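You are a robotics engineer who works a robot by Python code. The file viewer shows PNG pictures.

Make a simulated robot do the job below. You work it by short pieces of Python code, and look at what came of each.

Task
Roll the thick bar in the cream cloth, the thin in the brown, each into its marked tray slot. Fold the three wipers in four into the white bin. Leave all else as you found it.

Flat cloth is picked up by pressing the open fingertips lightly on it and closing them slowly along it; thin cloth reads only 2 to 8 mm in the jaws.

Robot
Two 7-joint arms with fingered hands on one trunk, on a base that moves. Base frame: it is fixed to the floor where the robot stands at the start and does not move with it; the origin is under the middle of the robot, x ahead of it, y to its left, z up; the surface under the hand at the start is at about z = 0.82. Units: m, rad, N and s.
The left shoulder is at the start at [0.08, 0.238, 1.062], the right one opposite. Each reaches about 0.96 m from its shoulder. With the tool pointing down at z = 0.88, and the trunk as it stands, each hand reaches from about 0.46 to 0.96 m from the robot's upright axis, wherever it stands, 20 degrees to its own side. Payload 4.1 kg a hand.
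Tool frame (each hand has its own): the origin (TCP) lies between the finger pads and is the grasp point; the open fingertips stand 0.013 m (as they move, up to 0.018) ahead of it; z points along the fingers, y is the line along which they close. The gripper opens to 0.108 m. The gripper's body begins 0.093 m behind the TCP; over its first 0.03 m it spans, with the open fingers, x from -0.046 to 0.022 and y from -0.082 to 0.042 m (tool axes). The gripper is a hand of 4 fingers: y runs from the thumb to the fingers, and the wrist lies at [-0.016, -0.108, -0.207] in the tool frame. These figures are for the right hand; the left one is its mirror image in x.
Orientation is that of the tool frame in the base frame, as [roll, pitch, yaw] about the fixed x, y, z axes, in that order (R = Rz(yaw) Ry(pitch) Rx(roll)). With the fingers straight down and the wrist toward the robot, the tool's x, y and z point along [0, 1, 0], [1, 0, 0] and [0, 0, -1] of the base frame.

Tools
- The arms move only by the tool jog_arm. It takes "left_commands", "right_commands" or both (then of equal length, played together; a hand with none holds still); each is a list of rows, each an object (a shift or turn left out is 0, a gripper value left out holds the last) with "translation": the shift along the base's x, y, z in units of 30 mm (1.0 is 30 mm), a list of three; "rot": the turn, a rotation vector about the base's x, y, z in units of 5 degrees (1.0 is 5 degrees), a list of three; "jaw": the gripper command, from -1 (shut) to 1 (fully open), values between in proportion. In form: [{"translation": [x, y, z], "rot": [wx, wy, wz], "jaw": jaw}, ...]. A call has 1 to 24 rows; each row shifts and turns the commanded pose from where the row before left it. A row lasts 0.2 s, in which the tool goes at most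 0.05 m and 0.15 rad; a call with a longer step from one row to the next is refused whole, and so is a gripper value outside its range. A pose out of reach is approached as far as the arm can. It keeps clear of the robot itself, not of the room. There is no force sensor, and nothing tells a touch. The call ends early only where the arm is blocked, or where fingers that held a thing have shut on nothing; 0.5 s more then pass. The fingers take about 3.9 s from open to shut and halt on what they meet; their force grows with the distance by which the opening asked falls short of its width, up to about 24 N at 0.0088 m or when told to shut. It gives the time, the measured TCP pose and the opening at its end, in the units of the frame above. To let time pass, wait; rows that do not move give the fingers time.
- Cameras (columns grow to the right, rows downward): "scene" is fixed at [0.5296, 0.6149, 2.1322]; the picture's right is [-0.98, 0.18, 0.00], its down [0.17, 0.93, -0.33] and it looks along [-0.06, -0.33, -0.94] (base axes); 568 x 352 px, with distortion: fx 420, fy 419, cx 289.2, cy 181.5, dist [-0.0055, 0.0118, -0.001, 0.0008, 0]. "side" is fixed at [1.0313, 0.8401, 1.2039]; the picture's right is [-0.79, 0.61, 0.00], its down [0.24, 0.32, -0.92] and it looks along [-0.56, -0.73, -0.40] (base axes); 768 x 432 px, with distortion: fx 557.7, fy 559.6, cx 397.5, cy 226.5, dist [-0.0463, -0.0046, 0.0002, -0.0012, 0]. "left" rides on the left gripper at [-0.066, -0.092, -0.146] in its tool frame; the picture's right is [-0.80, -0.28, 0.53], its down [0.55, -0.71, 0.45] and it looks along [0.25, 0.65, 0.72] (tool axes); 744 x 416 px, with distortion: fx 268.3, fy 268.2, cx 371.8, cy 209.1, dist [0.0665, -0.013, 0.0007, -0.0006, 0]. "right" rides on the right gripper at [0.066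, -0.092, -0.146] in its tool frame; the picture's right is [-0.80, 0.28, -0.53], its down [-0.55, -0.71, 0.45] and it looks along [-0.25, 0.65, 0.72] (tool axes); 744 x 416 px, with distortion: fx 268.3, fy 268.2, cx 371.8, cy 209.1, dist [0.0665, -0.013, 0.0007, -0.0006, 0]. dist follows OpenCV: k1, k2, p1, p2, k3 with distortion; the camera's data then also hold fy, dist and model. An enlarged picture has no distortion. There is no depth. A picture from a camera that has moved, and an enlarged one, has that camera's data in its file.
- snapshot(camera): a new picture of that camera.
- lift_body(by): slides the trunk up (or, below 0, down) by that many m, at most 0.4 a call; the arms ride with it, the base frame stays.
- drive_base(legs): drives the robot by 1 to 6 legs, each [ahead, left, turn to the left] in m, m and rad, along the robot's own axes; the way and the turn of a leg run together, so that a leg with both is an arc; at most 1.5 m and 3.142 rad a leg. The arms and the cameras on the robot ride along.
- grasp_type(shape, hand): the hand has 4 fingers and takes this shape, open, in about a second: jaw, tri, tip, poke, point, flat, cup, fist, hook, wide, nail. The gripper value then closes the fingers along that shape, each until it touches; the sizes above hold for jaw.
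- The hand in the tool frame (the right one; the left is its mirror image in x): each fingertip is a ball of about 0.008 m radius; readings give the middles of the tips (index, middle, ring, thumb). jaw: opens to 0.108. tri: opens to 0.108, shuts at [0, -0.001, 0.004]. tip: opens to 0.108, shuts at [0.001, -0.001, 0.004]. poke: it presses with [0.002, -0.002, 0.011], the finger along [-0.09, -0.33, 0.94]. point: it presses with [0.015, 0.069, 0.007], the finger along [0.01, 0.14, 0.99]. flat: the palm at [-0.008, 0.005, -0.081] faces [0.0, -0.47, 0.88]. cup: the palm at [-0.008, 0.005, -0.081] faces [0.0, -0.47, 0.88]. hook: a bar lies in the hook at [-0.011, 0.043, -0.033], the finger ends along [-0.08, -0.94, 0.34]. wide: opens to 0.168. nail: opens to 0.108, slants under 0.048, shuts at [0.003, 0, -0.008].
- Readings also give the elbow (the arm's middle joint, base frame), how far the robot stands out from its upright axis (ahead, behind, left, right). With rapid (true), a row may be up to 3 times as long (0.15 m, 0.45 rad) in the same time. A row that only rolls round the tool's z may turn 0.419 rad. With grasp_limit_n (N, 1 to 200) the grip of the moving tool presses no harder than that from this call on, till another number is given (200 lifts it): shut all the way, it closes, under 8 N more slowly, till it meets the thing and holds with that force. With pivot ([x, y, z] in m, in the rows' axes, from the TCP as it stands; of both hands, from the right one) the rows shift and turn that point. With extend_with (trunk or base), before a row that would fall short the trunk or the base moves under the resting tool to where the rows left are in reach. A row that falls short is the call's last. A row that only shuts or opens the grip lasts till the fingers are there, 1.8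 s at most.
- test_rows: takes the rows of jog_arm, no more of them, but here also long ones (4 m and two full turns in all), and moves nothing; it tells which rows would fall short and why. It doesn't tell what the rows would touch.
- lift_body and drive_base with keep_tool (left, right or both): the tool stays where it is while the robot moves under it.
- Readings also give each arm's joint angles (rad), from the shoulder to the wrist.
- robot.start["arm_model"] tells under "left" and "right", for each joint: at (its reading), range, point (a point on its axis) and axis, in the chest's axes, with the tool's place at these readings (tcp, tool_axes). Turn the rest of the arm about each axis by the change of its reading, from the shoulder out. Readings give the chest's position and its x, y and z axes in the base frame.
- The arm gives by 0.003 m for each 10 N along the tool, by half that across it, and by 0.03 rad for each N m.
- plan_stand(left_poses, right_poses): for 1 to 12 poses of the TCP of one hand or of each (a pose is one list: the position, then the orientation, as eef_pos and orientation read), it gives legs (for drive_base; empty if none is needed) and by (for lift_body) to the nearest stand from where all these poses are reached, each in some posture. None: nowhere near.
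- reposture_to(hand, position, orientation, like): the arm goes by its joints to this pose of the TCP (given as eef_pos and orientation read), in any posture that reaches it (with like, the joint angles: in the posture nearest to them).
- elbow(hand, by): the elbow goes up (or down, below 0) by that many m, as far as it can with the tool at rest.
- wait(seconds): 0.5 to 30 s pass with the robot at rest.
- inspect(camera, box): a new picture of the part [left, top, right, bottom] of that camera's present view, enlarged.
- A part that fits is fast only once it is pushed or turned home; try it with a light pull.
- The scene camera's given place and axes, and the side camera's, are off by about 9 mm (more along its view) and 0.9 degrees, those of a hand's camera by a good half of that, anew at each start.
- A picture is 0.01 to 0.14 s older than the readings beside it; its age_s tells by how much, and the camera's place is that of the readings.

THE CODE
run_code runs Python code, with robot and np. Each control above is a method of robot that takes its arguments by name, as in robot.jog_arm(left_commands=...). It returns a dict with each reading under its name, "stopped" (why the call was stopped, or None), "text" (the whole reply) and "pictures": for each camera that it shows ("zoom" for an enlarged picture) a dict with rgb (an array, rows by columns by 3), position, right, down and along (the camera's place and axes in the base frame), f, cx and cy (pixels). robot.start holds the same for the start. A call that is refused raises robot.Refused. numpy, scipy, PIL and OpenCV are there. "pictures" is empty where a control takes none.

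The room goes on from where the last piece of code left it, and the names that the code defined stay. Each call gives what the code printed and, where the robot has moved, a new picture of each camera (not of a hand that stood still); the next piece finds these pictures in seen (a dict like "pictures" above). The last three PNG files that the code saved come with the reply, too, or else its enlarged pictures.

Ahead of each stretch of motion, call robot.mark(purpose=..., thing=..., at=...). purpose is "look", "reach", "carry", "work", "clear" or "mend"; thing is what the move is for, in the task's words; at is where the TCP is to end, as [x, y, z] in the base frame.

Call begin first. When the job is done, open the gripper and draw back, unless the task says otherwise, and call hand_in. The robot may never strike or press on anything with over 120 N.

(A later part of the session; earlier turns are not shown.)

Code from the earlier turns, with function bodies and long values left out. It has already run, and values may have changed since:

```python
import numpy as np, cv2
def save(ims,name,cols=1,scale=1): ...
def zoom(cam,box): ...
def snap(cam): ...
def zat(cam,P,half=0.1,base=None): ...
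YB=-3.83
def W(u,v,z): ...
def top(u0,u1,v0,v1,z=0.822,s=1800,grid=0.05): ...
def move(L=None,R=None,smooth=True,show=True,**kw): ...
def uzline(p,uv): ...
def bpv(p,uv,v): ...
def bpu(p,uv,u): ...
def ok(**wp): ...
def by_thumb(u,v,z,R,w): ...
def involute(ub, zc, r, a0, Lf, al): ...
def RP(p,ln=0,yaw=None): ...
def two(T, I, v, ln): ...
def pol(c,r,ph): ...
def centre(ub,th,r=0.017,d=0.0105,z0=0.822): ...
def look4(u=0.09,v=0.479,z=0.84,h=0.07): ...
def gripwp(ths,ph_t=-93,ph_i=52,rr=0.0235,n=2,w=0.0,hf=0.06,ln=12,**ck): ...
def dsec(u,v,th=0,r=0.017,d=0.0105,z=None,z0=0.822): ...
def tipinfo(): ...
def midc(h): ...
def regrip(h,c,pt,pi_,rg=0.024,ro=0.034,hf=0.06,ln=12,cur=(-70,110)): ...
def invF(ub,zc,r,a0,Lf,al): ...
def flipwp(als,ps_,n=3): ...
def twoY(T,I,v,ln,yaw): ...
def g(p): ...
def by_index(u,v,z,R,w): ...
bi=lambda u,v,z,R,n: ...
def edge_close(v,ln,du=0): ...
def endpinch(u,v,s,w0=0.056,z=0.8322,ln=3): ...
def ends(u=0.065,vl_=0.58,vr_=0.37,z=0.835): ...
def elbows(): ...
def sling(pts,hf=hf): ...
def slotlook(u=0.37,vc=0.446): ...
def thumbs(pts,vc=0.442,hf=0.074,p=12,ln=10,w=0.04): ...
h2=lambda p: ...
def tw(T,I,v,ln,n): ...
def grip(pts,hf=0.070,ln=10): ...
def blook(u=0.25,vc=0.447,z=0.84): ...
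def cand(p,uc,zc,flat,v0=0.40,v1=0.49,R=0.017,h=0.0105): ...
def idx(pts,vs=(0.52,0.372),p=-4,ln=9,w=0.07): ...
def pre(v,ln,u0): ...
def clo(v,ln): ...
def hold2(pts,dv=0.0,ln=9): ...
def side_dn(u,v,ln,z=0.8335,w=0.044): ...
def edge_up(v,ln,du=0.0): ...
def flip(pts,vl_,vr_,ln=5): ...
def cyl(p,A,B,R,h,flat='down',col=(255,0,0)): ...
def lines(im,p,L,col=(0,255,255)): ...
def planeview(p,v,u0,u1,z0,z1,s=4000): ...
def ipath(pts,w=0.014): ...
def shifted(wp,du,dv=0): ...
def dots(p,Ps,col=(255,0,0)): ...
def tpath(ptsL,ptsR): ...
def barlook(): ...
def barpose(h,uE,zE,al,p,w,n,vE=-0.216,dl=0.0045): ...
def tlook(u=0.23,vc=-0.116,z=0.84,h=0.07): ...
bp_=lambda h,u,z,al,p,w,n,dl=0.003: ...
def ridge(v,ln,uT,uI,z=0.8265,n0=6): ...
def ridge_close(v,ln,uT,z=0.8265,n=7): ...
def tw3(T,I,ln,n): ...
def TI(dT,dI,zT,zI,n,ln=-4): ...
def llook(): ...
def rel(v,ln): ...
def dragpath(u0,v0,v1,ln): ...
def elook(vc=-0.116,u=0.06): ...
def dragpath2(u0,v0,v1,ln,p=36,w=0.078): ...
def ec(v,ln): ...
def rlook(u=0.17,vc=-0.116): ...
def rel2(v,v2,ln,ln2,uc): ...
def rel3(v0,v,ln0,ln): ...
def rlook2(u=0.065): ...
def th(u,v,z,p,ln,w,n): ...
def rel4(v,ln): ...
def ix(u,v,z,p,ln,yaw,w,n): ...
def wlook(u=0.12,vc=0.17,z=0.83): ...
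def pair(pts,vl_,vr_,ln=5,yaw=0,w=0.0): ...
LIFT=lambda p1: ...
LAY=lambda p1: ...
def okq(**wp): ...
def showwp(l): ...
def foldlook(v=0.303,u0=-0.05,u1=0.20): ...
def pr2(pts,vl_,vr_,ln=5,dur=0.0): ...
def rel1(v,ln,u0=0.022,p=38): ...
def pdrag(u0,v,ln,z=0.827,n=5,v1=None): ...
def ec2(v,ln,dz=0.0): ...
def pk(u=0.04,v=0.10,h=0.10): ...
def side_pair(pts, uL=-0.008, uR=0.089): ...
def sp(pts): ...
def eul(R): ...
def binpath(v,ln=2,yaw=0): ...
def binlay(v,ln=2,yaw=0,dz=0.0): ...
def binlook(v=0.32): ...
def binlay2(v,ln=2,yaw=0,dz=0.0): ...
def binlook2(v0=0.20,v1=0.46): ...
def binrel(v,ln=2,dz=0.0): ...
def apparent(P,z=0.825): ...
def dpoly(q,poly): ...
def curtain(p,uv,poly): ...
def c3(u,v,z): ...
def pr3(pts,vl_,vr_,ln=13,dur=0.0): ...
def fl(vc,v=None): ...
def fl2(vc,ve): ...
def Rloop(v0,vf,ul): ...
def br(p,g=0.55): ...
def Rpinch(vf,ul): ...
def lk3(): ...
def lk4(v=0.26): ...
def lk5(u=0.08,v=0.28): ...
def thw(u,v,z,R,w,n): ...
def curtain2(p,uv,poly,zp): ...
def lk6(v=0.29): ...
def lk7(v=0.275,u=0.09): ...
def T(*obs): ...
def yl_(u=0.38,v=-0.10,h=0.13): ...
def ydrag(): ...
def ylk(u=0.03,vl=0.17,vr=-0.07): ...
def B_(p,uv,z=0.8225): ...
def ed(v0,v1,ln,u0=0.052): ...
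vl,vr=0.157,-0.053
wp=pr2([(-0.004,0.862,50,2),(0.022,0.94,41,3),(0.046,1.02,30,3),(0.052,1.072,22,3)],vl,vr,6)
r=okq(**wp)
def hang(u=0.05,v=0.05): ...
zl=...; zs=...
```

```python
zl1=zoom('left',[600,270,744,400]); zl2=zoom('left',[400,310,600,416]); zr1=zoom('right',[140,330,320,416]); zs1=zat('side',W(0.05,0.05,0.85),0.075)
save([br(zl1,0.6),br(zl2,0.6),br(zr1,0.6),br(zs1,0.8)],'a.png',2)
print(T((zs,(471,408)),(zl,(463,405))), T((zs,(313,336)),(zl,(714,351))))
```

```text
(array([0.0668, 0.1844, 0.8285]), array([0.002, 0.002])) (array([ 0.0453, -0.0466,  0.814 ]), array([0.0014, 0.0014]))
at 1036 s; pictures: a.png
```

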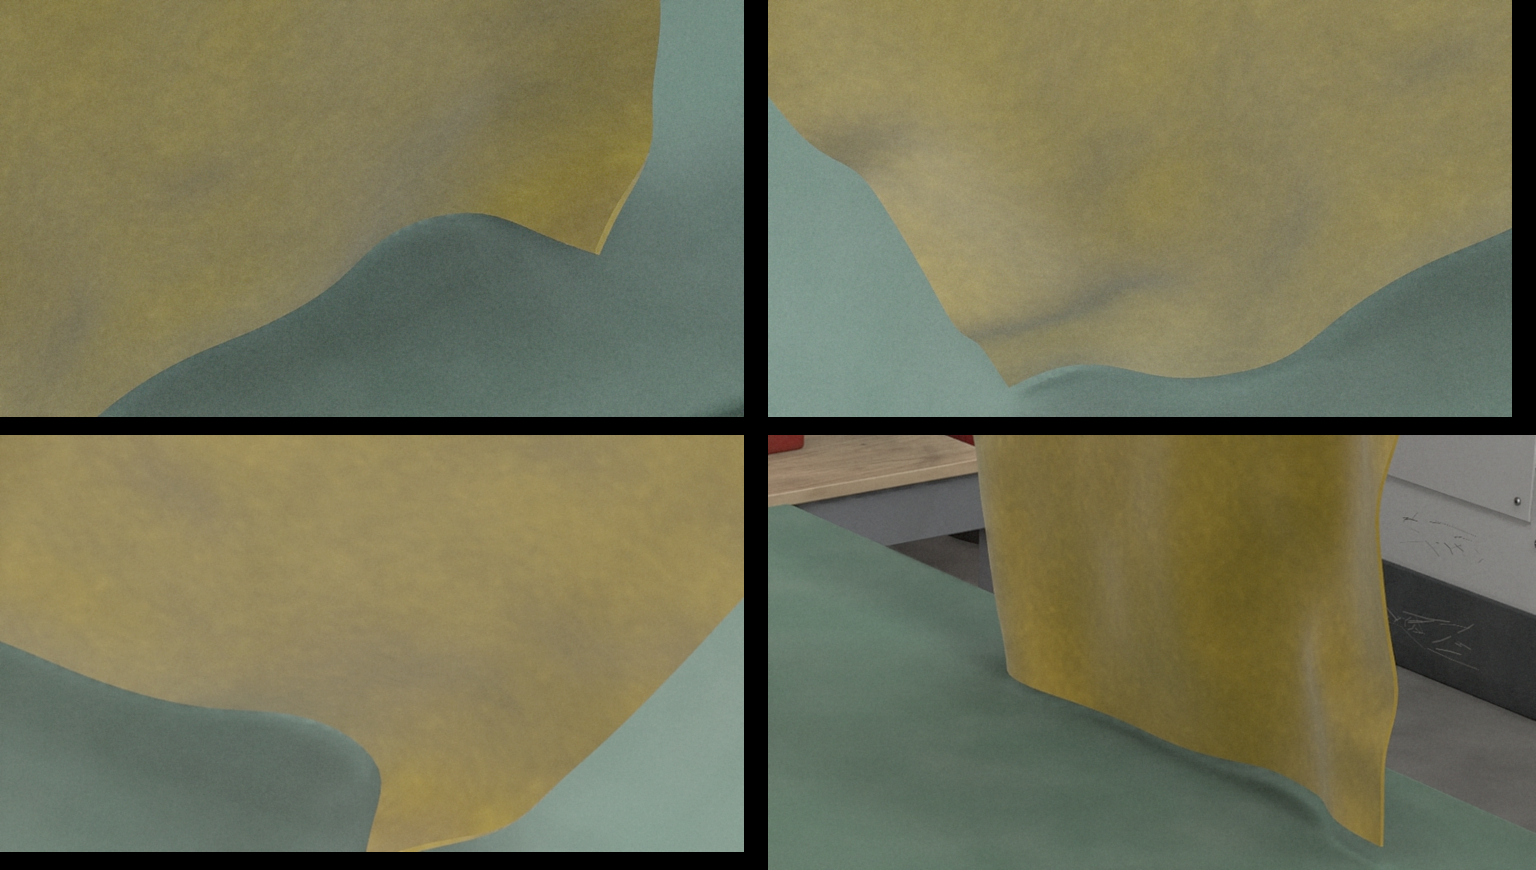

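```python
wp=pr2([(0.078,1.058,21,2),(0.112,1.026,20,2),(0.165,0.974,18,3),(0.210,0.930,16,3),(0.236,0.905,15,2)],vl+0.001,vr-0.001,6)
r=okq(**wp); print(r)
if r[0]:
    robot.mark(purpose='work',thing='yellow wiper',at=wp['L'][-1][0].tolist())
    move(**wp); zs=fl(0.055)
```

```text
(True, [])
left uv [0.2361 0.1585 0.9051] ypr [-5.4 15.2 -5.7] w 0.0 err mm [0.2 0.5 0.1] q [ 1.09  0.58 -0.95  1.46  0.46 -1.13  1.13]
right uv [ 0.2356 -0.0541  0.906 ] ypr [-2.1 15.3  5.8] w 0.0 err mm [-0.4 -0.1  1. ] q [ 1.05  0.58 -0.88  1.47  0.46 -1.12  1.05]
t 1038.7 base [-0.3274, 0.1087, -0.073] chest [-0.3223, 0.1068, 1.119]
at 1039 s; pictures: scene, right, left, side, a.png
```

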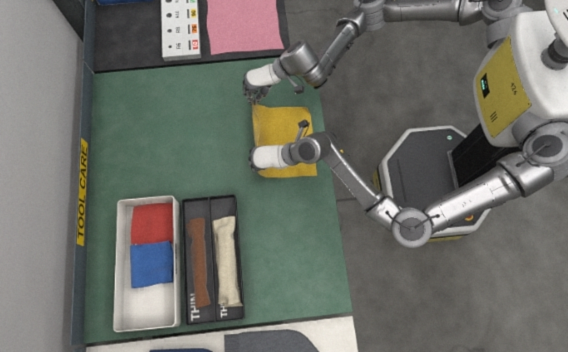

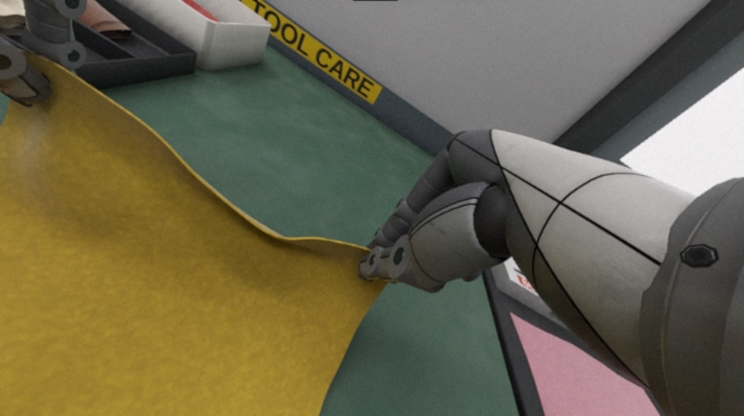

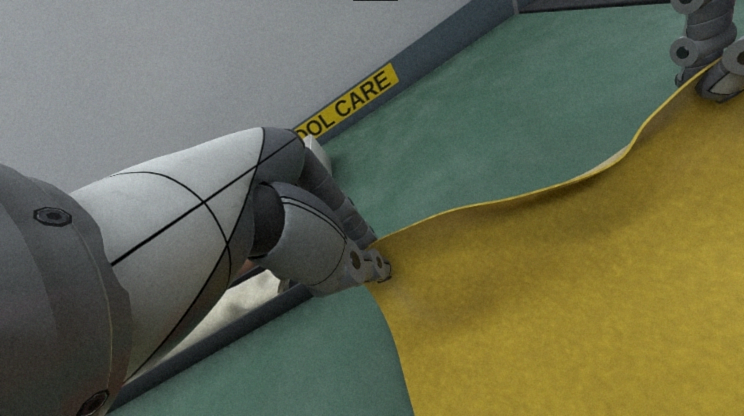

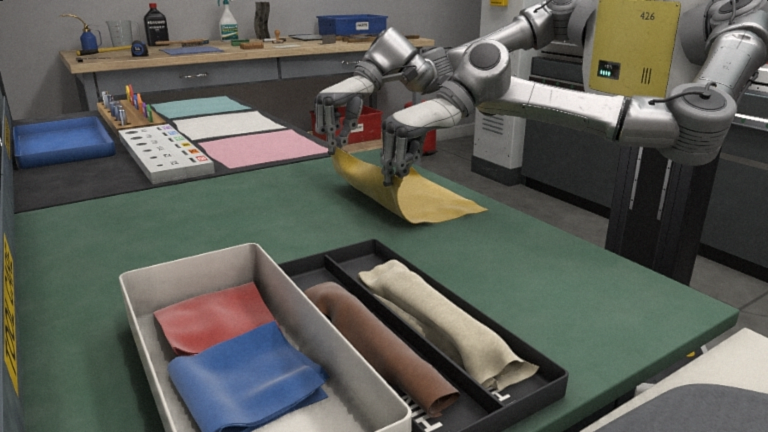

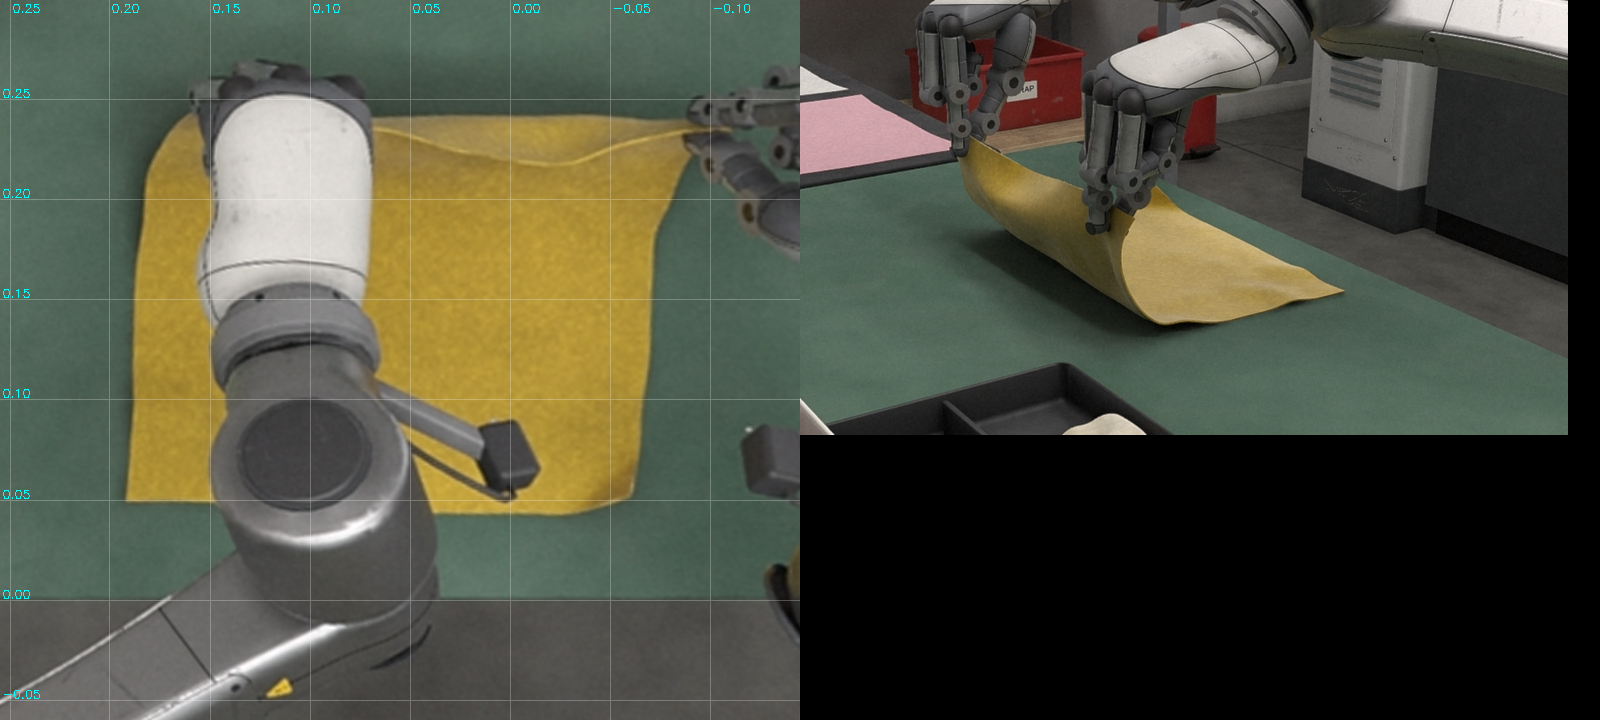

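```python
vl,vr=0.167,-0.045
wp=pr2([(0.196,0.910,22,2),(0.148,0.904,29,2),(0.104,0.880,35,2),(0.074,0.853,38,2),(0.063,0.843,38,2)],vl,vr,6,dur=-0.006)
r=okq(**wp); print(r)
def ylk2():
    a=top(-0.02,0.24,-0.12,0.24,0.825,2200,0.05); zl=zoom('left',[290,170,560,370]); zr=zoom('right',[190,170,460,370])
    zs=zat('side',W(0.10,0.09,0.83),0.085)
    save([br({'rgb':a},0.9),br(zs,0.8)],'a.png',2); save([br(zl,0.7),br(zr,0.8)],'b.png',2); return zl,zr,zs
if r[0]:
    robot.mark(purpose='work',thing='yellow wiper',at=wp['L'][-1][0].tolist())
    move(**wp); tipinfo(); zl,zr,zs=ylk2()
```

```text
(True, [])
left uv [0.0627 0.1676 0.8431] ypr [-7.4 38.1 -4.8] w 0.0 err mm [-0.2  0.6  0.1] q [ 0.6   0.68 -1.04  1.99 -0.42 -1.19  1.49]
right uv [ 0.0572 -0.0445  0.8437] ypr [-0.1 38.1  4.8] w 0.0 err mm [0.2 0.5 0.7] q [ 0.54  0.65 -0.96  2.01 -0.42 -1.15  1.4 ]
t 1041.2 base [-0.3274, 0.1087, -0.073] chest [-0.3238, 0.1069, 1.1192]
left idx [0.0704 0.1654 0.8426] th [0.0579 0.1663 0.8346] dist 14.9 mid [0.0642 0.1658 0.8386]
right idx [ 0.0619 -0.0413  0.8432] th [ 0.0538 -0.0427  0.8354] dist 11.3 mid [ 0.0578 -0.042   0.8393]
at 1041 s; pictures: scene, right, left, side, a.png, b.png
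```

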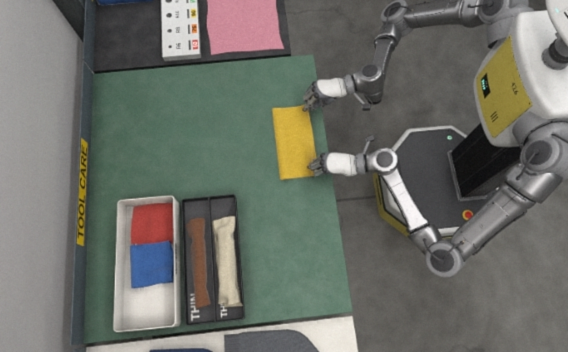

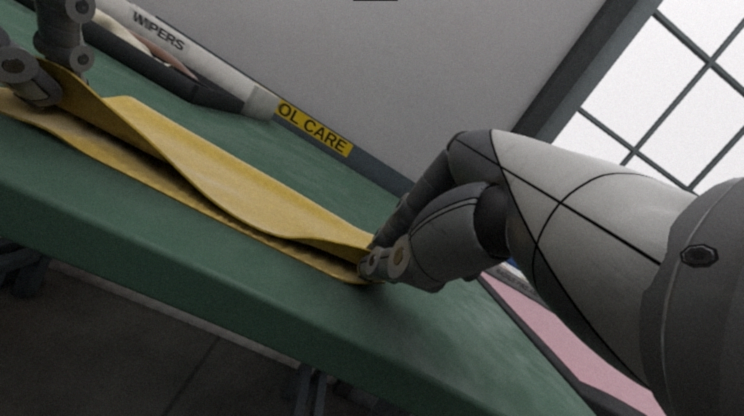

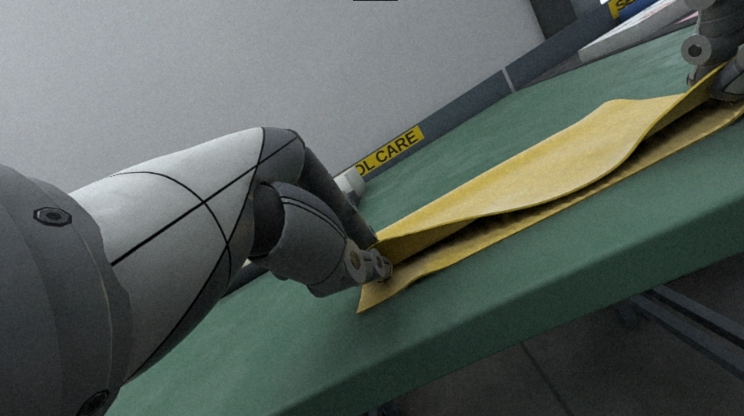

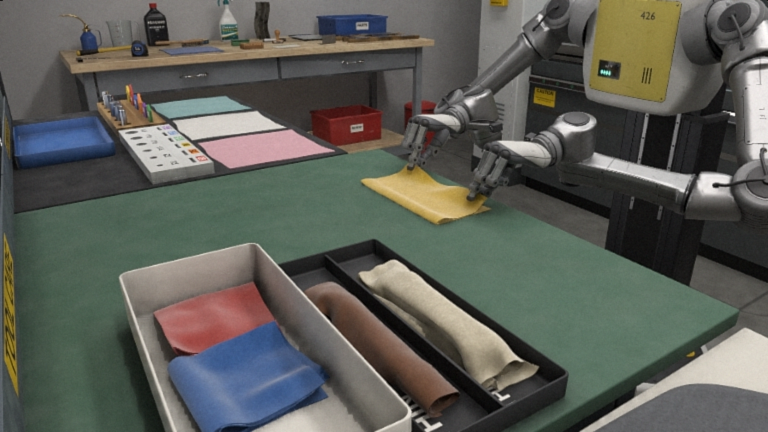

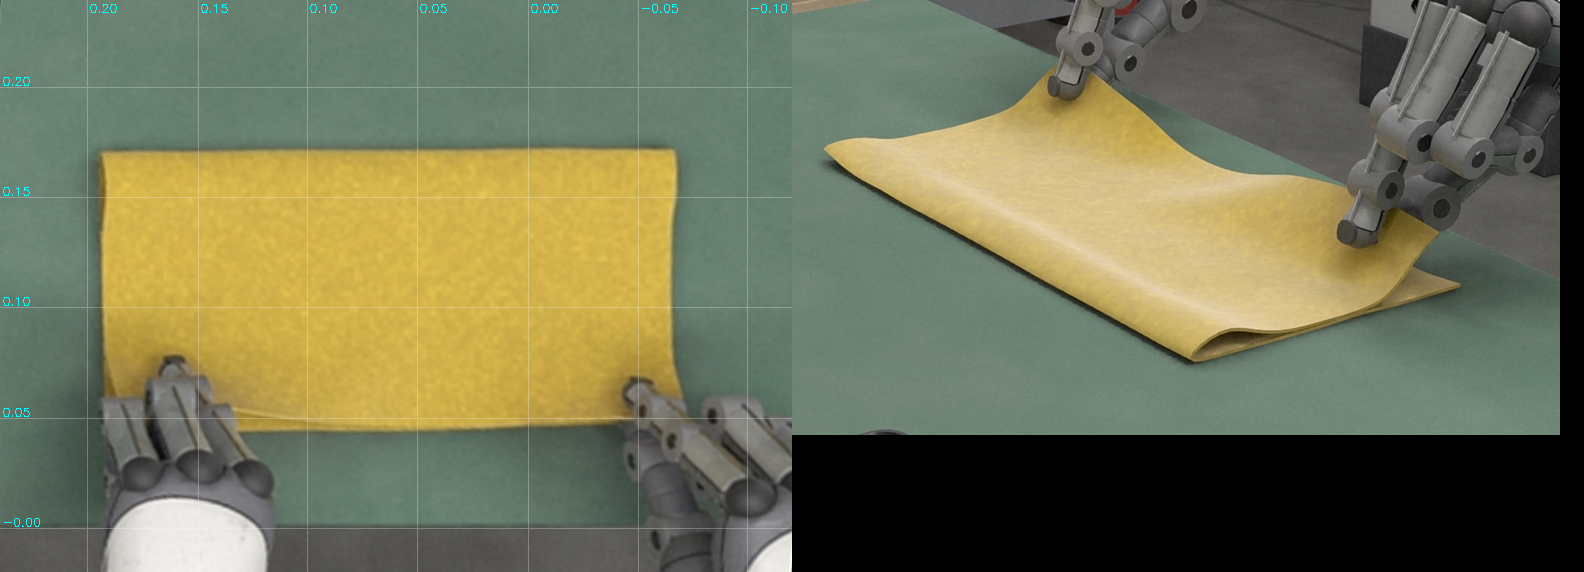

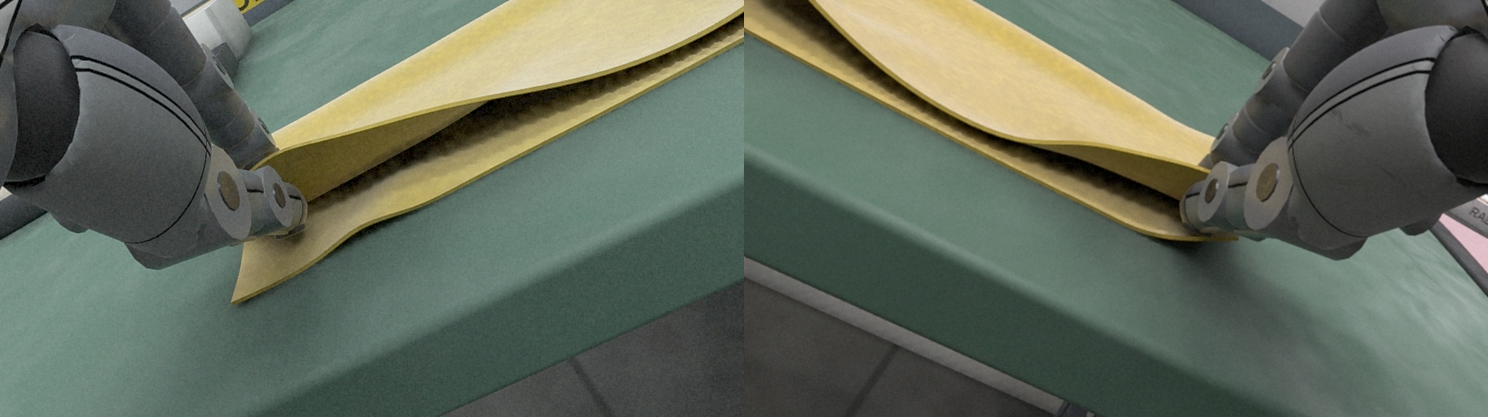

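```python
zP=0.8305
def swing(n=6,k=3):
    Lw=[];Rw=[]
    for i in range(1,n+1):
        s=i/n; a=np.radians(90*s)
        ul=0.105-0.040*s; vl_=0.167
        Lw.append(ix(ul,vl_,zP,-6,-3,-60+68*s,0.028,k))
        Rw.append(ix(ul+0.214*np.sin(a),vl_-0.214*np.cos(a),zP,-6,3,-22+70*s,0.028,k))
    return dict(L=Lw,R=Rw)
wp=dict(L=[th(0.055,0.167,0.8355,38,-6,0.014,3),th(0.024,0.167,0.837,36,-6,0.044,4),ix(0.085,0.167,0.880,20,-5,-20,0.036,4),ix(0.105,0.167,0.852,-6,-3,-60,0.028,7)],
        R=[th(0.050,-0.044,0.8350,38,6,0.014,3),th(0.018,-0.046,0.836,36,6,0.044,4),ix(0.082,-0.046,0.880,20,5,-6,0.036,4),ix(0.105,-0.047,0.852,-6,3,-22,0.028,7)])
r=okq(**wp); print(r)
sw=swing()
full=dict(L=wp['L']+[ix(0.105,0.167,zP,-6,-3,-60,0.028,2)]+sw['L'],R=wp['R']+[ix(0.105,-0.047,zP,-6,3,-22,0.028,2)]+sw['R'])
r2=okq(**full); print(r2)
```

```text
(True, [])
(False, ['right hand would fall short: row 17, 18, 19 (row 17: the arm is stretched; short by 0.012 m and 0.052 rad; no clear posture reaches the last pose from here; it does with the base 0.2 m ahead and 0.0 to the left; with extend_with t'])
at 1041 s; pictures: scene, side
```

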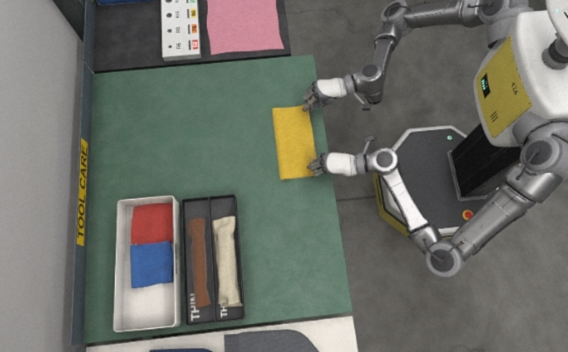

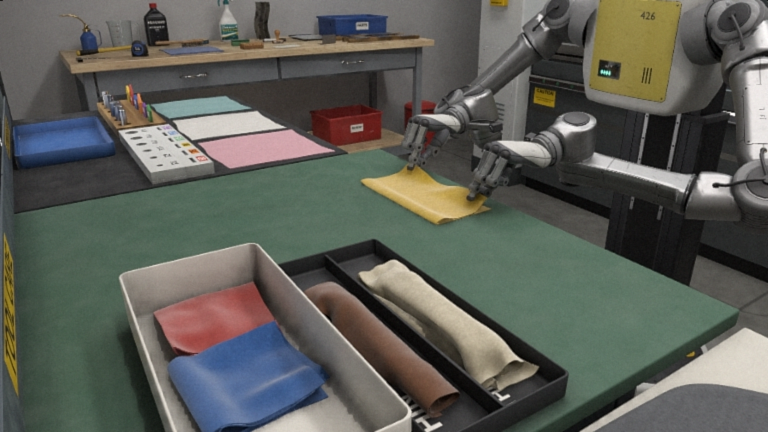

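```python
def swing(vend=0.11,uend=0.055,pR=-2,n=6,k=3,ang=90):
    Lw=[];Rw=[]
    for i in range(1,n+1):
        s=i/n; a=np.radians(ang*s)
        ul=0.105+(uend-0.105)*s; vl_=0.167+(vend-0.167)*s
        Lw.append(ix(ul,vl_,zP,-6,-3,-60+66*s,0.028,k))
        Rw.append(ix(ul+0.214*np.sin(a),vl_-0.214*np.cos(a),zP,-6+(pR+6)*s,3,-22+66*s,0.028,k))
    return dict(L=Lw,R=Rw)
for vend,uend,pR in[(0.14,0.045,-2),(0.12,0.05,-2),(0.10,0.055,-2)]:
    sw=swing(vend,uend,pR)
    full=dict(L=wp['L']+[ix(0.105,0.167,zP,-6,-3,-60,0.028,2)]+sw['L'],R=wp['R']+[ix(0.105,-0.047,zP,-6,3,-22,0.028,2)]+sw['R'])
    print(vend,uend,pR,okq(**full))
    f2=dict(L=[(P,R_,w,1) for P,R_,w,n in full['L']+[ix(0.0,vend,0.83,38,-6,0,0.078,1)]+ec2(vend,-6)[:-1]+[(W(0.02,vend,0.94),RP(40,-6),0,1),(W(0.04,vend,1.078),RP(22,-6),0,1),(W(0.21,vend,0.908),RP(15,-6),0,1),(W(0.06,vend,0.845),RP(39,0),0,1)]],
            R=[(P,R_,w,1) for P,R_,w,n in full['R']+[(W(0.22,0.0,0.93),RP(0,3,YB+20),0.03,1),(W(0.08,-0.15,0.98),RP(10,5),0.04,1)]])
    print('  then',[x for x in okq(**f2,smooth=False)[1] if 'fast' not in x],okq(**f2,smooth=False)[0])
```

```text
0.14 0.045 -2 (False, ['right hand would fall short: row 19 (row 19: the arm is stretched; short by 0.016 m and 0.07 rad; the last pose is in reach with the trunk moved by -0.1 m; with extend_with the robot looks for a place from which the rows are in re'])
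  then ['right hand would fall short: row 11 (row 11: the arm is stretched; short by 0.017 m and 0.07 rad; another posture of the arm reaches the last pose; with extend_with the robot looks for a place from which the rows are in reach)'] False
0.12 0.05 -2 (False, ['right hand would fall short: row 19 (row 19: the arm is stretched; short by 0.015 m and 0.07 rad; the last pose is in reach with the trunk moved by -0.1 m; with extend_with the robot looks for a place from which the rows are in re'])
  then ['right hand would fall short: row 11 (row 11: the arm is stretched; short by 0.012 m and 0.052 rad; another posture of the arm reaches the last pose; with extend_with the robot looks for a place from which the rows are in reach)'] False
0.1 0.055 -2 (False, ['right hand would fall short: row 19 (row 19: the arm is stretched; short by 0.015 m and 0.07 rad; the last pose is in reach with the trunk moved by -0.1 m; with extend_with the robot looks for a place from which the rows are in re'])
  then ['right hand would fall short: row 11 (row 11: the arm is stretched; short by 0.014 m and 0.07 rad; another posture of the arm reaches the last pose; with extend_with the robot looks for a place from which the rows are in reach)'] False
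at 1041 s; pictures: scene, side
```

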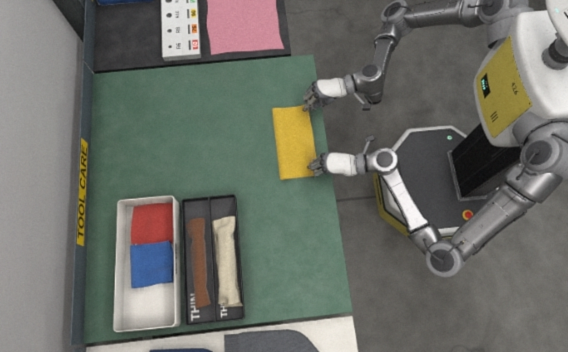

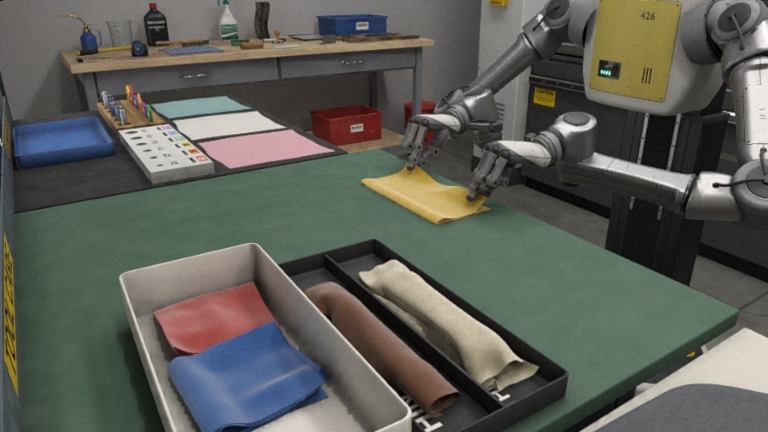

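```python
def swing(vend=0.14,uend=0.05,pR=-3,yR0=-28,yR1=30,lnR=3,n=6,k=3,ang=90):
    Lw=[];Rw=[]
    for i in range(1,n+1):
        s=i/n; a=np.radians(ang*s)
        ul=0.105+(uend-0.105)*s; vl_=0.167+(vend-0.167)*s
        Lw.append(ix(ul,vl_,zP,-6,-3,-60+66*s,0.028,k))
        Rw.append(ix(ul+0.214*np.sin(a),vl_-0.214*np.cos(a),zP,-6+(pR+6)*s,3+(lnR-3)*s,yR0+(yR1-yR0)*s,0.028,k))
    return dict(L=Lw,R=Rw)
for kw in[dict(),dict(lnR=12),dict(yR1=20),dict(yR1=38,lnR=12),dict(yR1=30,lnR=-8)]:
    sw=swing(**kw)
    full=dict(L=wp['L']+[ix(0.105,0.167,zP,-6,-3,-60,0.028,2)]+sw['L'],R=wp['R'][:-1]+[ix(0.105,-0.047,0.852,-6,3,-28,0.028,7),ix(0.105,-0.047,zP,-6,3,-28,0.028,2)]+sw['R'])
    print(kw,okq(**full))
```

```text
{} (True, [])
{'lnR': 12} (False, ['right hand would fall short: row 19 (row 19: the arm is stretched; short by 0.015 m and 0.052 rad; the last pose is in reach with the trunk moved by -0.1 m; with extend_with the robot looks for a place from which the rows are in r'])
{'yR1': 20} (True, [])
{'yR1': 38, 'lnR': 12} (False, ['right hand would fall short: row 18, 19 (row 18: the arm is stretched; short by 0.004 m and 0.017 rad; no clear posture reaches the last pose from here; it does with the base 0.1 m ahead and 0.0 to the left; it does with the tool '])
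{'yR1': 30, 'lnR': -8} (True, [])
at 1041 s; pictures: scene, side
```

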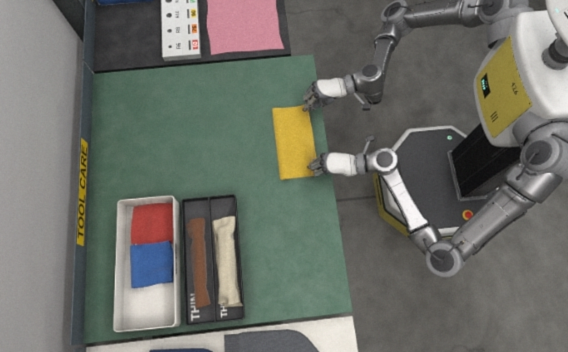

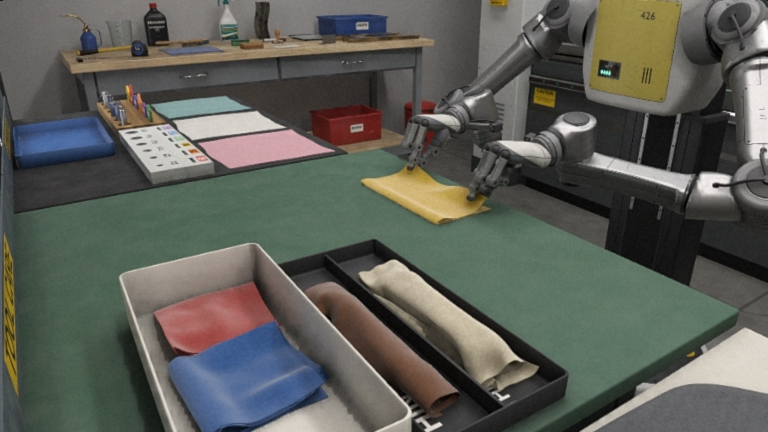

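```python
wp['R'][-1]=ix(0.105,-0.047,0.852,-6,3,-28,0.028,7)
r=okq(**wp); print(r)
if r[0]:
    robot.mark(purpose='reach',thing='yellow wiper',at=wp['L'][-1][0].tolist())
    move(**wp); tipinfo(); zl,zr,zs=ylk2()
    for pR in(-7,-5):
        sw=swing(pR=pR); full=dict(L=[ix(0.105,0.167,zP,-6,-3,-60,0.028,2)]+sw['L'],R=[ix(0.105,-0.047,zP,-6,3,-28,0.028,2)]+sw['R']); print(pR,okq(**full))
```

```text
(True, [])
left uv [0.0938 0.1867 0.8576] ypr [-63.5  -6.   -3.2] w 0.0277 err mm [-0.3  0.6 -0.3] q [ 1.32  0.9  -1.3   1.65  1.6  -0.92 -0.03]
right uv [ 0.0856 -0.0358  0.8586] ypr [-32.3  -6.1   2.9] w 0.0279 err mm [0.2 1.1 0.7] q [ 0.89  0.38 -0.71  1.74  0.38 -1.93  1.4 ]
t 1045.3 base [-0.3274, 0.1087, -0.073] chest [-0.3218, 0.1073, 1.1196]
left idx [0.1043 0.1683 0.85  ] th [0.0829 0.2076 0.8577] dist 45.4 mid [0.0936 0.188  0.8538]
right idx [ 0.1048 -0.0455  0.8525] th [ 0.0657 -0.0257  0.8577] dist 44.1 mid [ 0.0852 -0.0356  0.8551]
-7 (False, ['right hand would fall short: row 19, 20 (row 19: the arm is stretched; short by 0.014 m and 0.052 rad; no clear posture reaches the last pose from here; it does with the base 0.1 m ahead and 0.0 to the left; it does with the tool '])
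-5 (False, ['right hand would fall short: row 20 (row 20: the arm is stretched; short by 0.015 m and 0.052 rad; the last pose is in reach with the trunk moved by -0.1 m; with extend_with the robot looks for a place from which the rows are in r'])
at 1045 s; pictures: scene, right, left, side, a.png, b.png
```

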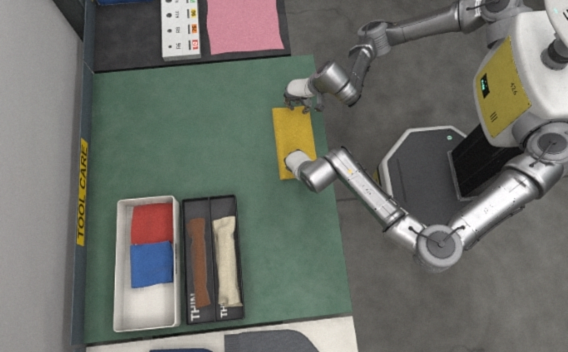

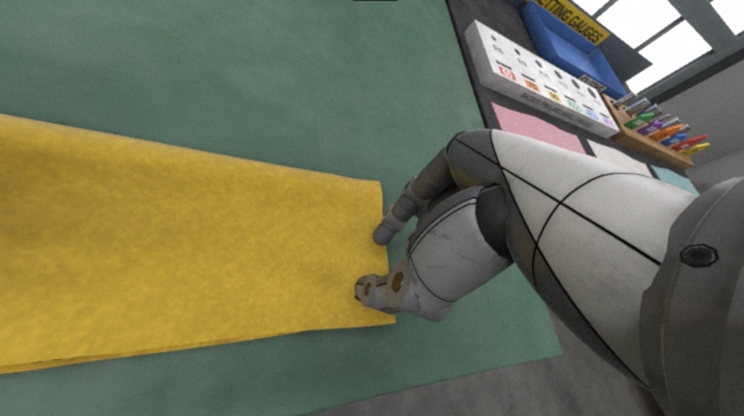

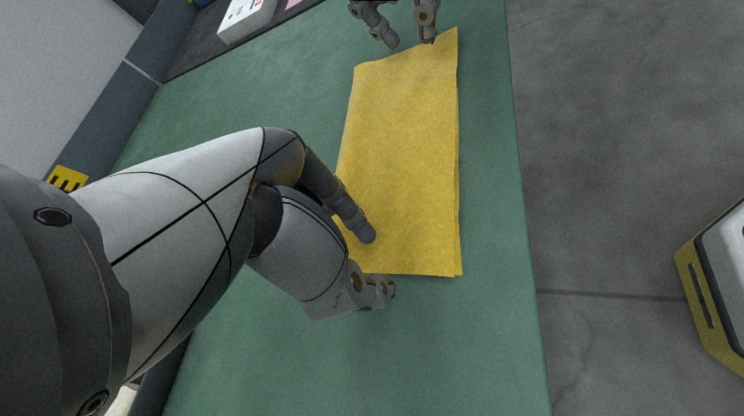

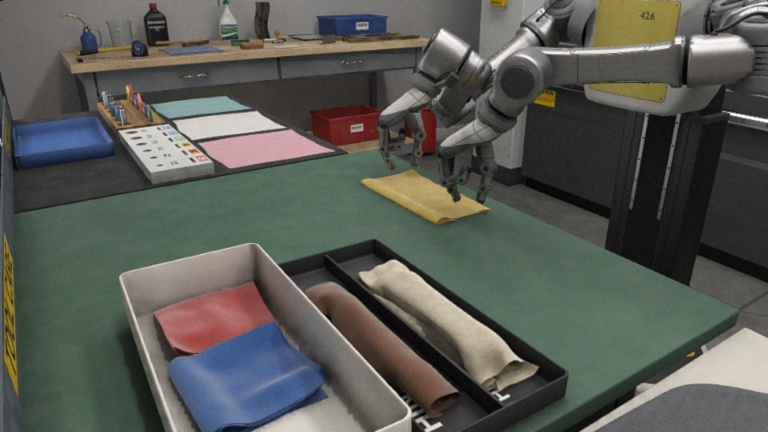

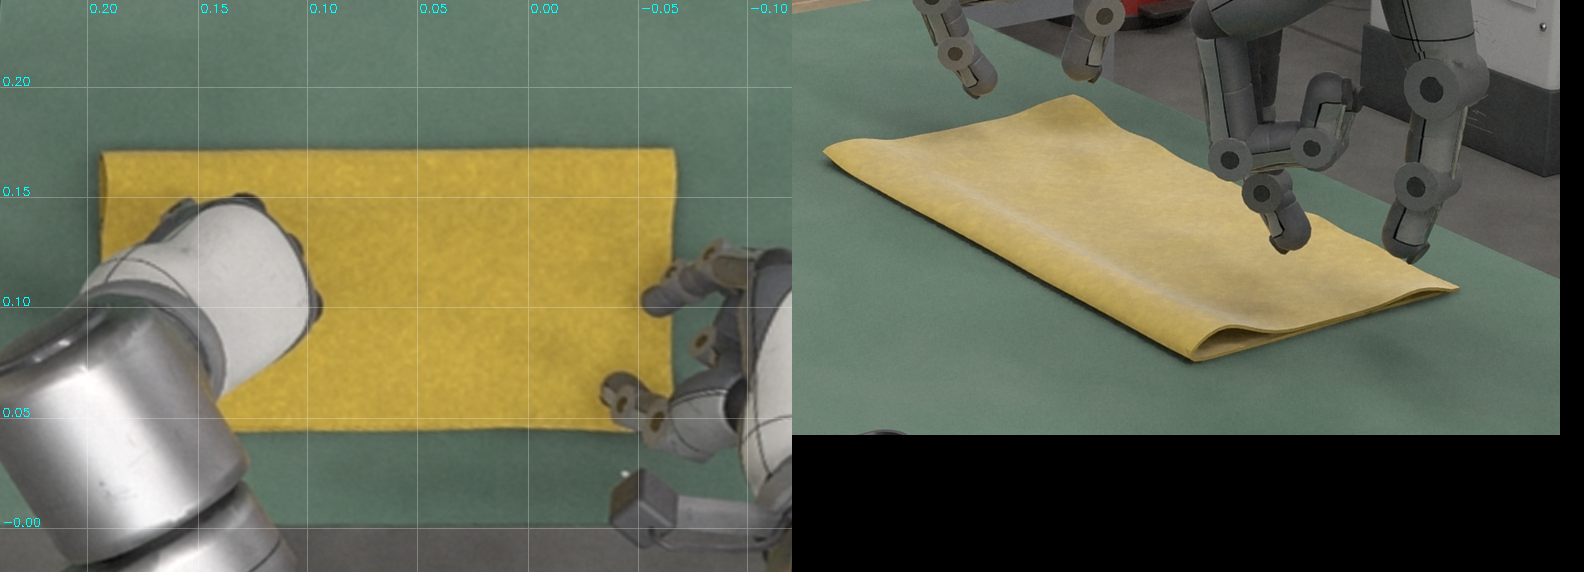

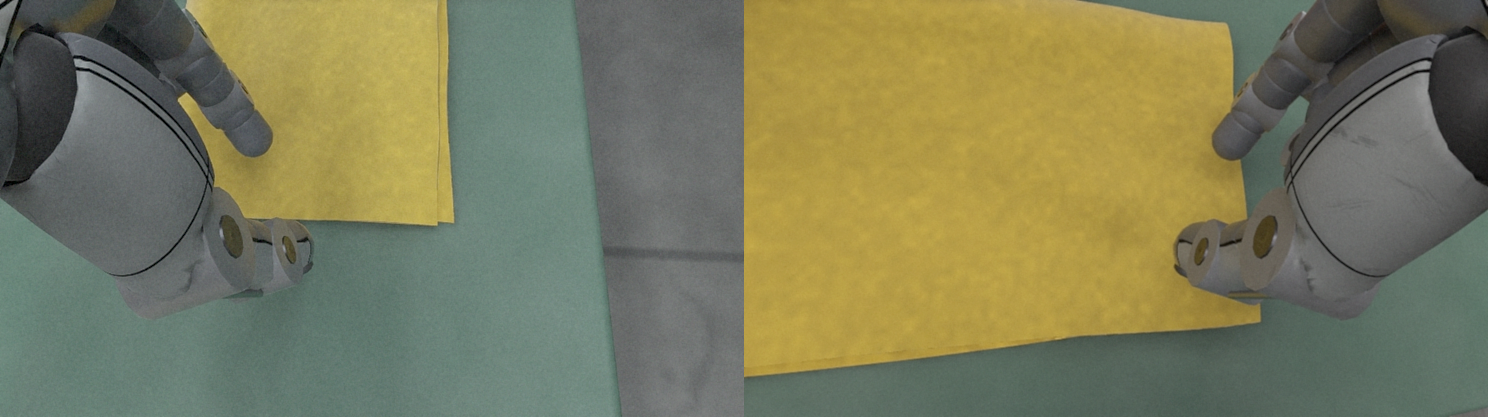

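```python
def swing(vend=0.14,uend=0.05,pR=-6,yR0=-28,yR1=30,lnR=0,rad=0.202,n=6,k=3,ang=90):
    Lw=[];Rw=[]
    for i in range(1,n+1):
        s=i/n; a=np.radians(ang*s)
        ul=0.105+(uend-0.105)*s; vl_=0.167+(vend-0.167)*s
        Lw.append(ix(ul,vl_,zP,-6,-3,-60+66*s,0.028,k))
        Rw.append(ix(ul+rad*np.sin(a),vl_-rad*np.cos(a),zP,-6+(pR+6)*s,3+(lnR-3)*s,yR0+(yR1-yR0)*s,0.028,k))
    return dict(L=Lw,R=Rw)
sw=swing()
full=dict(L=[ix(0.105,0.167,0.840,-6,-3,-60,0.028,2),ix(0.105,0.167,zP,-6,-3,-60,0.028,2)]+sw['L'],R=[ix(0.105,-0.035,0.840,-6,3,-28,0.028,2),ix(0.105,-0.035,zP,-6,3,-28,0.028,2)]+sw['R'])
r=okq(**full); print(r)
def ylk3(v=0.14):
    a=top(-0.06,0.33,v-0.16,v+0.16,0.825,1900,0.05); zl=zoom('left',[250,130,600,380]); zr=zoom('right',[150,130,500,380])
    zs=zat('side',W(0.14,v,0.83),0.10)
    save([br({'rgb':a},0.9),br(zs,0.8)],'a.png',2); save([br(zl,0.7),br(zr,0.8)],'b.png',2); return zl,zr,zs
if r[0]:
    robot.mark(purpose='work',thing='yellow wiper',at=full['L'][-1][0].tolist())
    move(**full); tipinfo(); zl,zr,zs=ylk3()
```

```text
(True, [])
left uv [0.0279 0.1393 0.8367] ypr [ 2.6 -5.8 -3.2] w 0.0295 err mm [-0.1  1.4  0.3] q [ 1.21  0.79 -1.34  2.04  0.78 -1.44  1.69]
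right uv [0.236  0.1308 0.8369] ypr [26.3 -5.9 -0.2] w 0.0282 err mm [3.2 1.5 0.5] q [ 1.41  0.02 -0.85  0.51  0.96 -1.04  0.16]
t 1050.3 base [-0.3274, 0.1087, -0.073] chest [-0.3221, 0.108, 1.1193]
left idx [0.0494 0.141  0.8313] th [0.0043 0.1377 0.8367] dist 45.5 mid [0.0268 0.1393 0.834 ]
right idx [0.2537 0.1412 0.8306] th [0.2171 0.119  0.836 ] dist 43.1 mid [0.2354 0.1301 0.8333]
at 1050 s; pictures: scene, right, left, side, a.png, b.png
```

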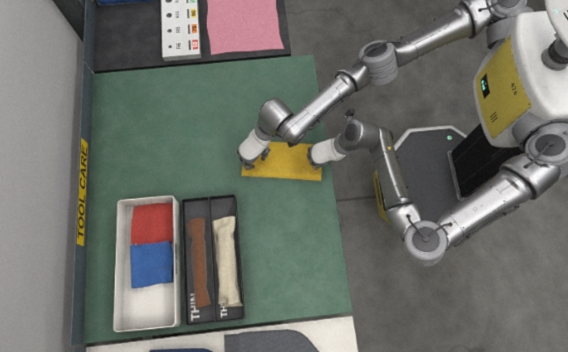

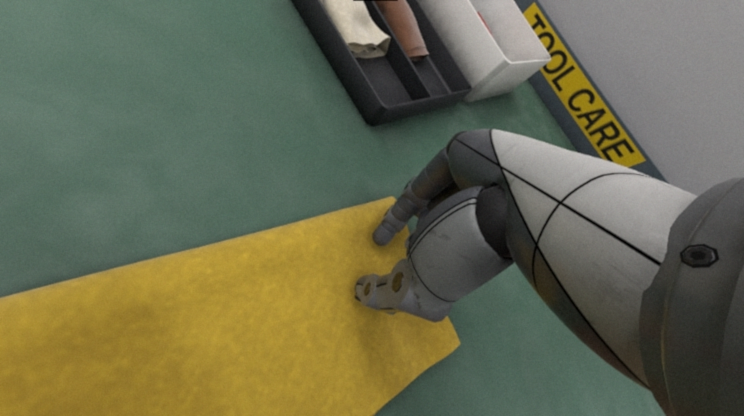

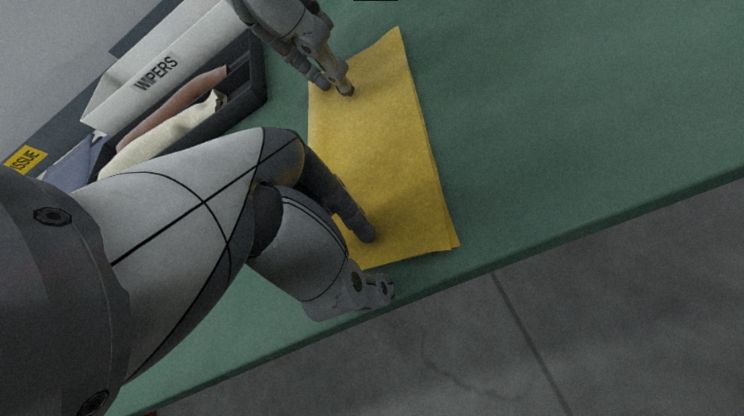

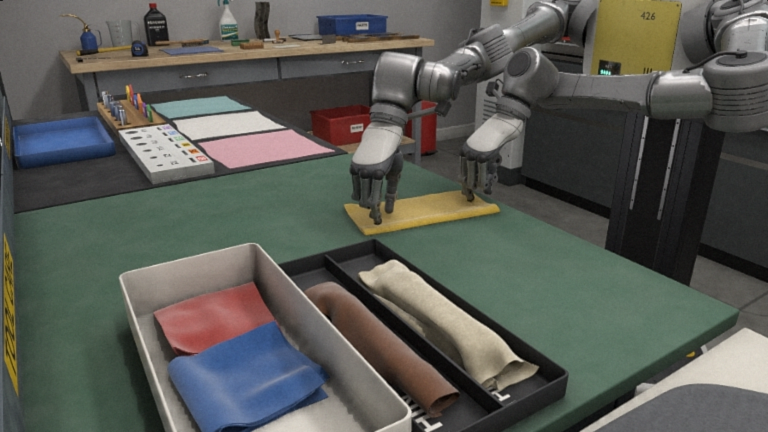

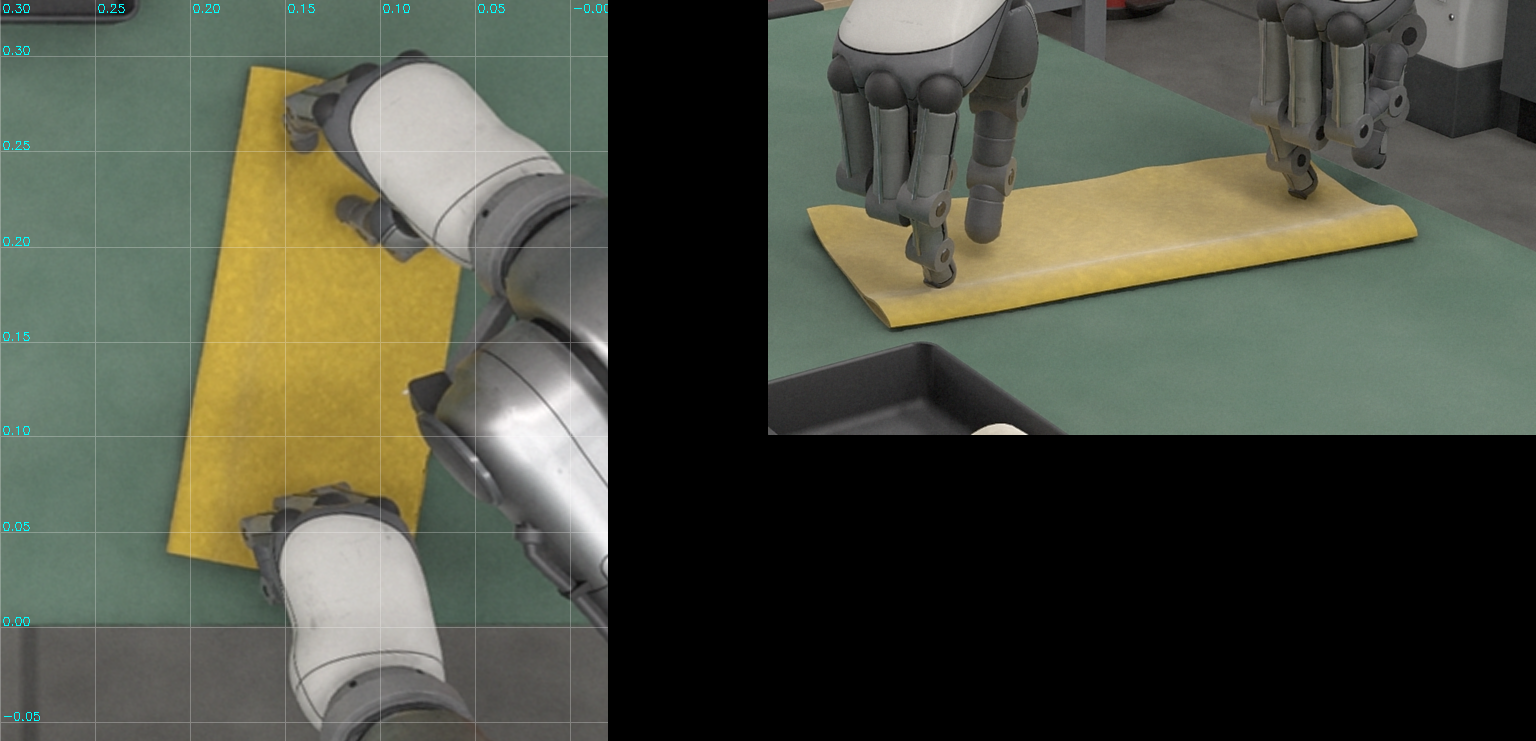

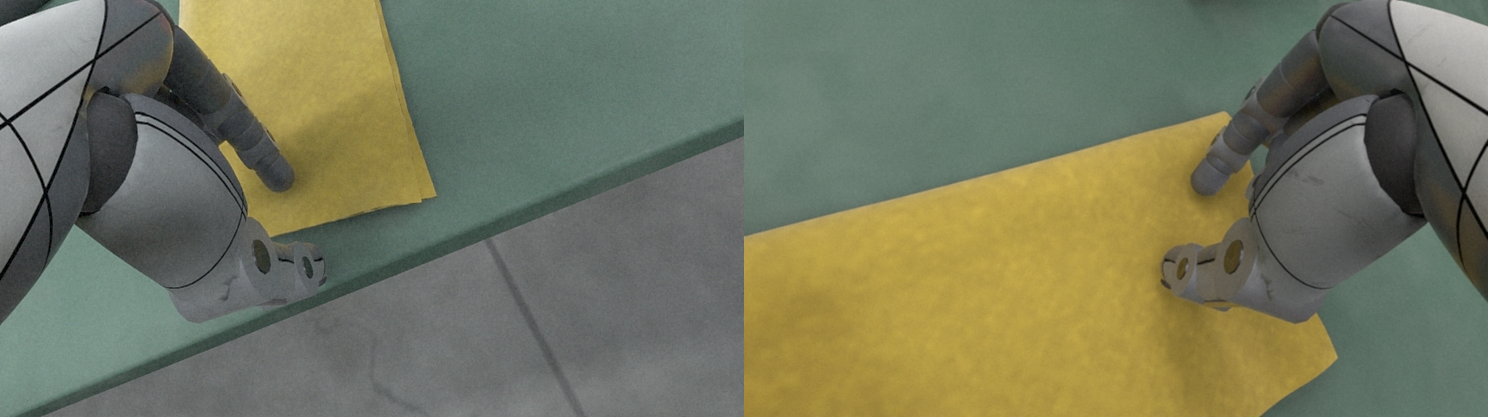

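```python
vY=0.120
wp=dict(L=[ix(0.050,0.141,0.843,4,-4,3,0.055,3),ix(0.049,0.141,0.843,36,-6,-6,0.078,5),ix(0.049,0.141,0.8295,38,-6,-8,0.078,2),ix(0.010,vY+0.002,0.8295,38,-6,0,0.078,5),ix(-0.001,vY,0.830,40,-6,0,0.078,2)],
        R=[ix(0.246,0.132,0.872,-4,2,28,0.03,3),(W(0.17,0.0,0.95),RP(4,4,YB+14),0.04,6),(W(0.07,-0.16,0.98),RP(10,5),0.05,8)])
r=okq(**wp); print(r)
if r[0]:
    robot.mark(purpose='work',thing='yellow wiper',at=wp['L'][-1][0].tolist())
    move(**wp); tipinfo(); elbows(); zl,zr,zs=ylk3(0.12)
```

```text
(True, [])
left uv [-0.0402  0.1206  0.8026] ypr [-7.6 40.4 -4.8] w 0.0781 err mm [-0.5  0.2  0.4] q [ 0.82  0.7  -1.61  2.12 -0.58 -1.57  1.89]
right uv [ 0.0699 -0.1603  0.9807] ypr [-2.8 10.2  5. ] w 0.0491 err mm [-0.2 -0.3  0.7] q [ 0.8   0.84 -0.51  2.12  0.64 -1.58  0.98]
t 1054.1 base [-0.3274, 0.1087, -0.073] chest [-0.3238, 0.1061, 1.1197]
left idx [-0.0019  0.1207  0.8296] th [-0.0732  0.1256  0.7701] dist 93.0 mid [-0.0376  0.1232  0.7998]
right idx [ 0.1013 -0.1595  0.9822] th [ 0.038  -0.1617  0.9718] dist 64.2 mid [ 0.0696 -0.1606  0.977 ]
left elbow [-0.2484  0.4915  0.925 ]
right elbow [-0.2602 -0.4103  0.975 ]
at 1054 s; pictures: scene, right, left, side, a.png, b.png
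```

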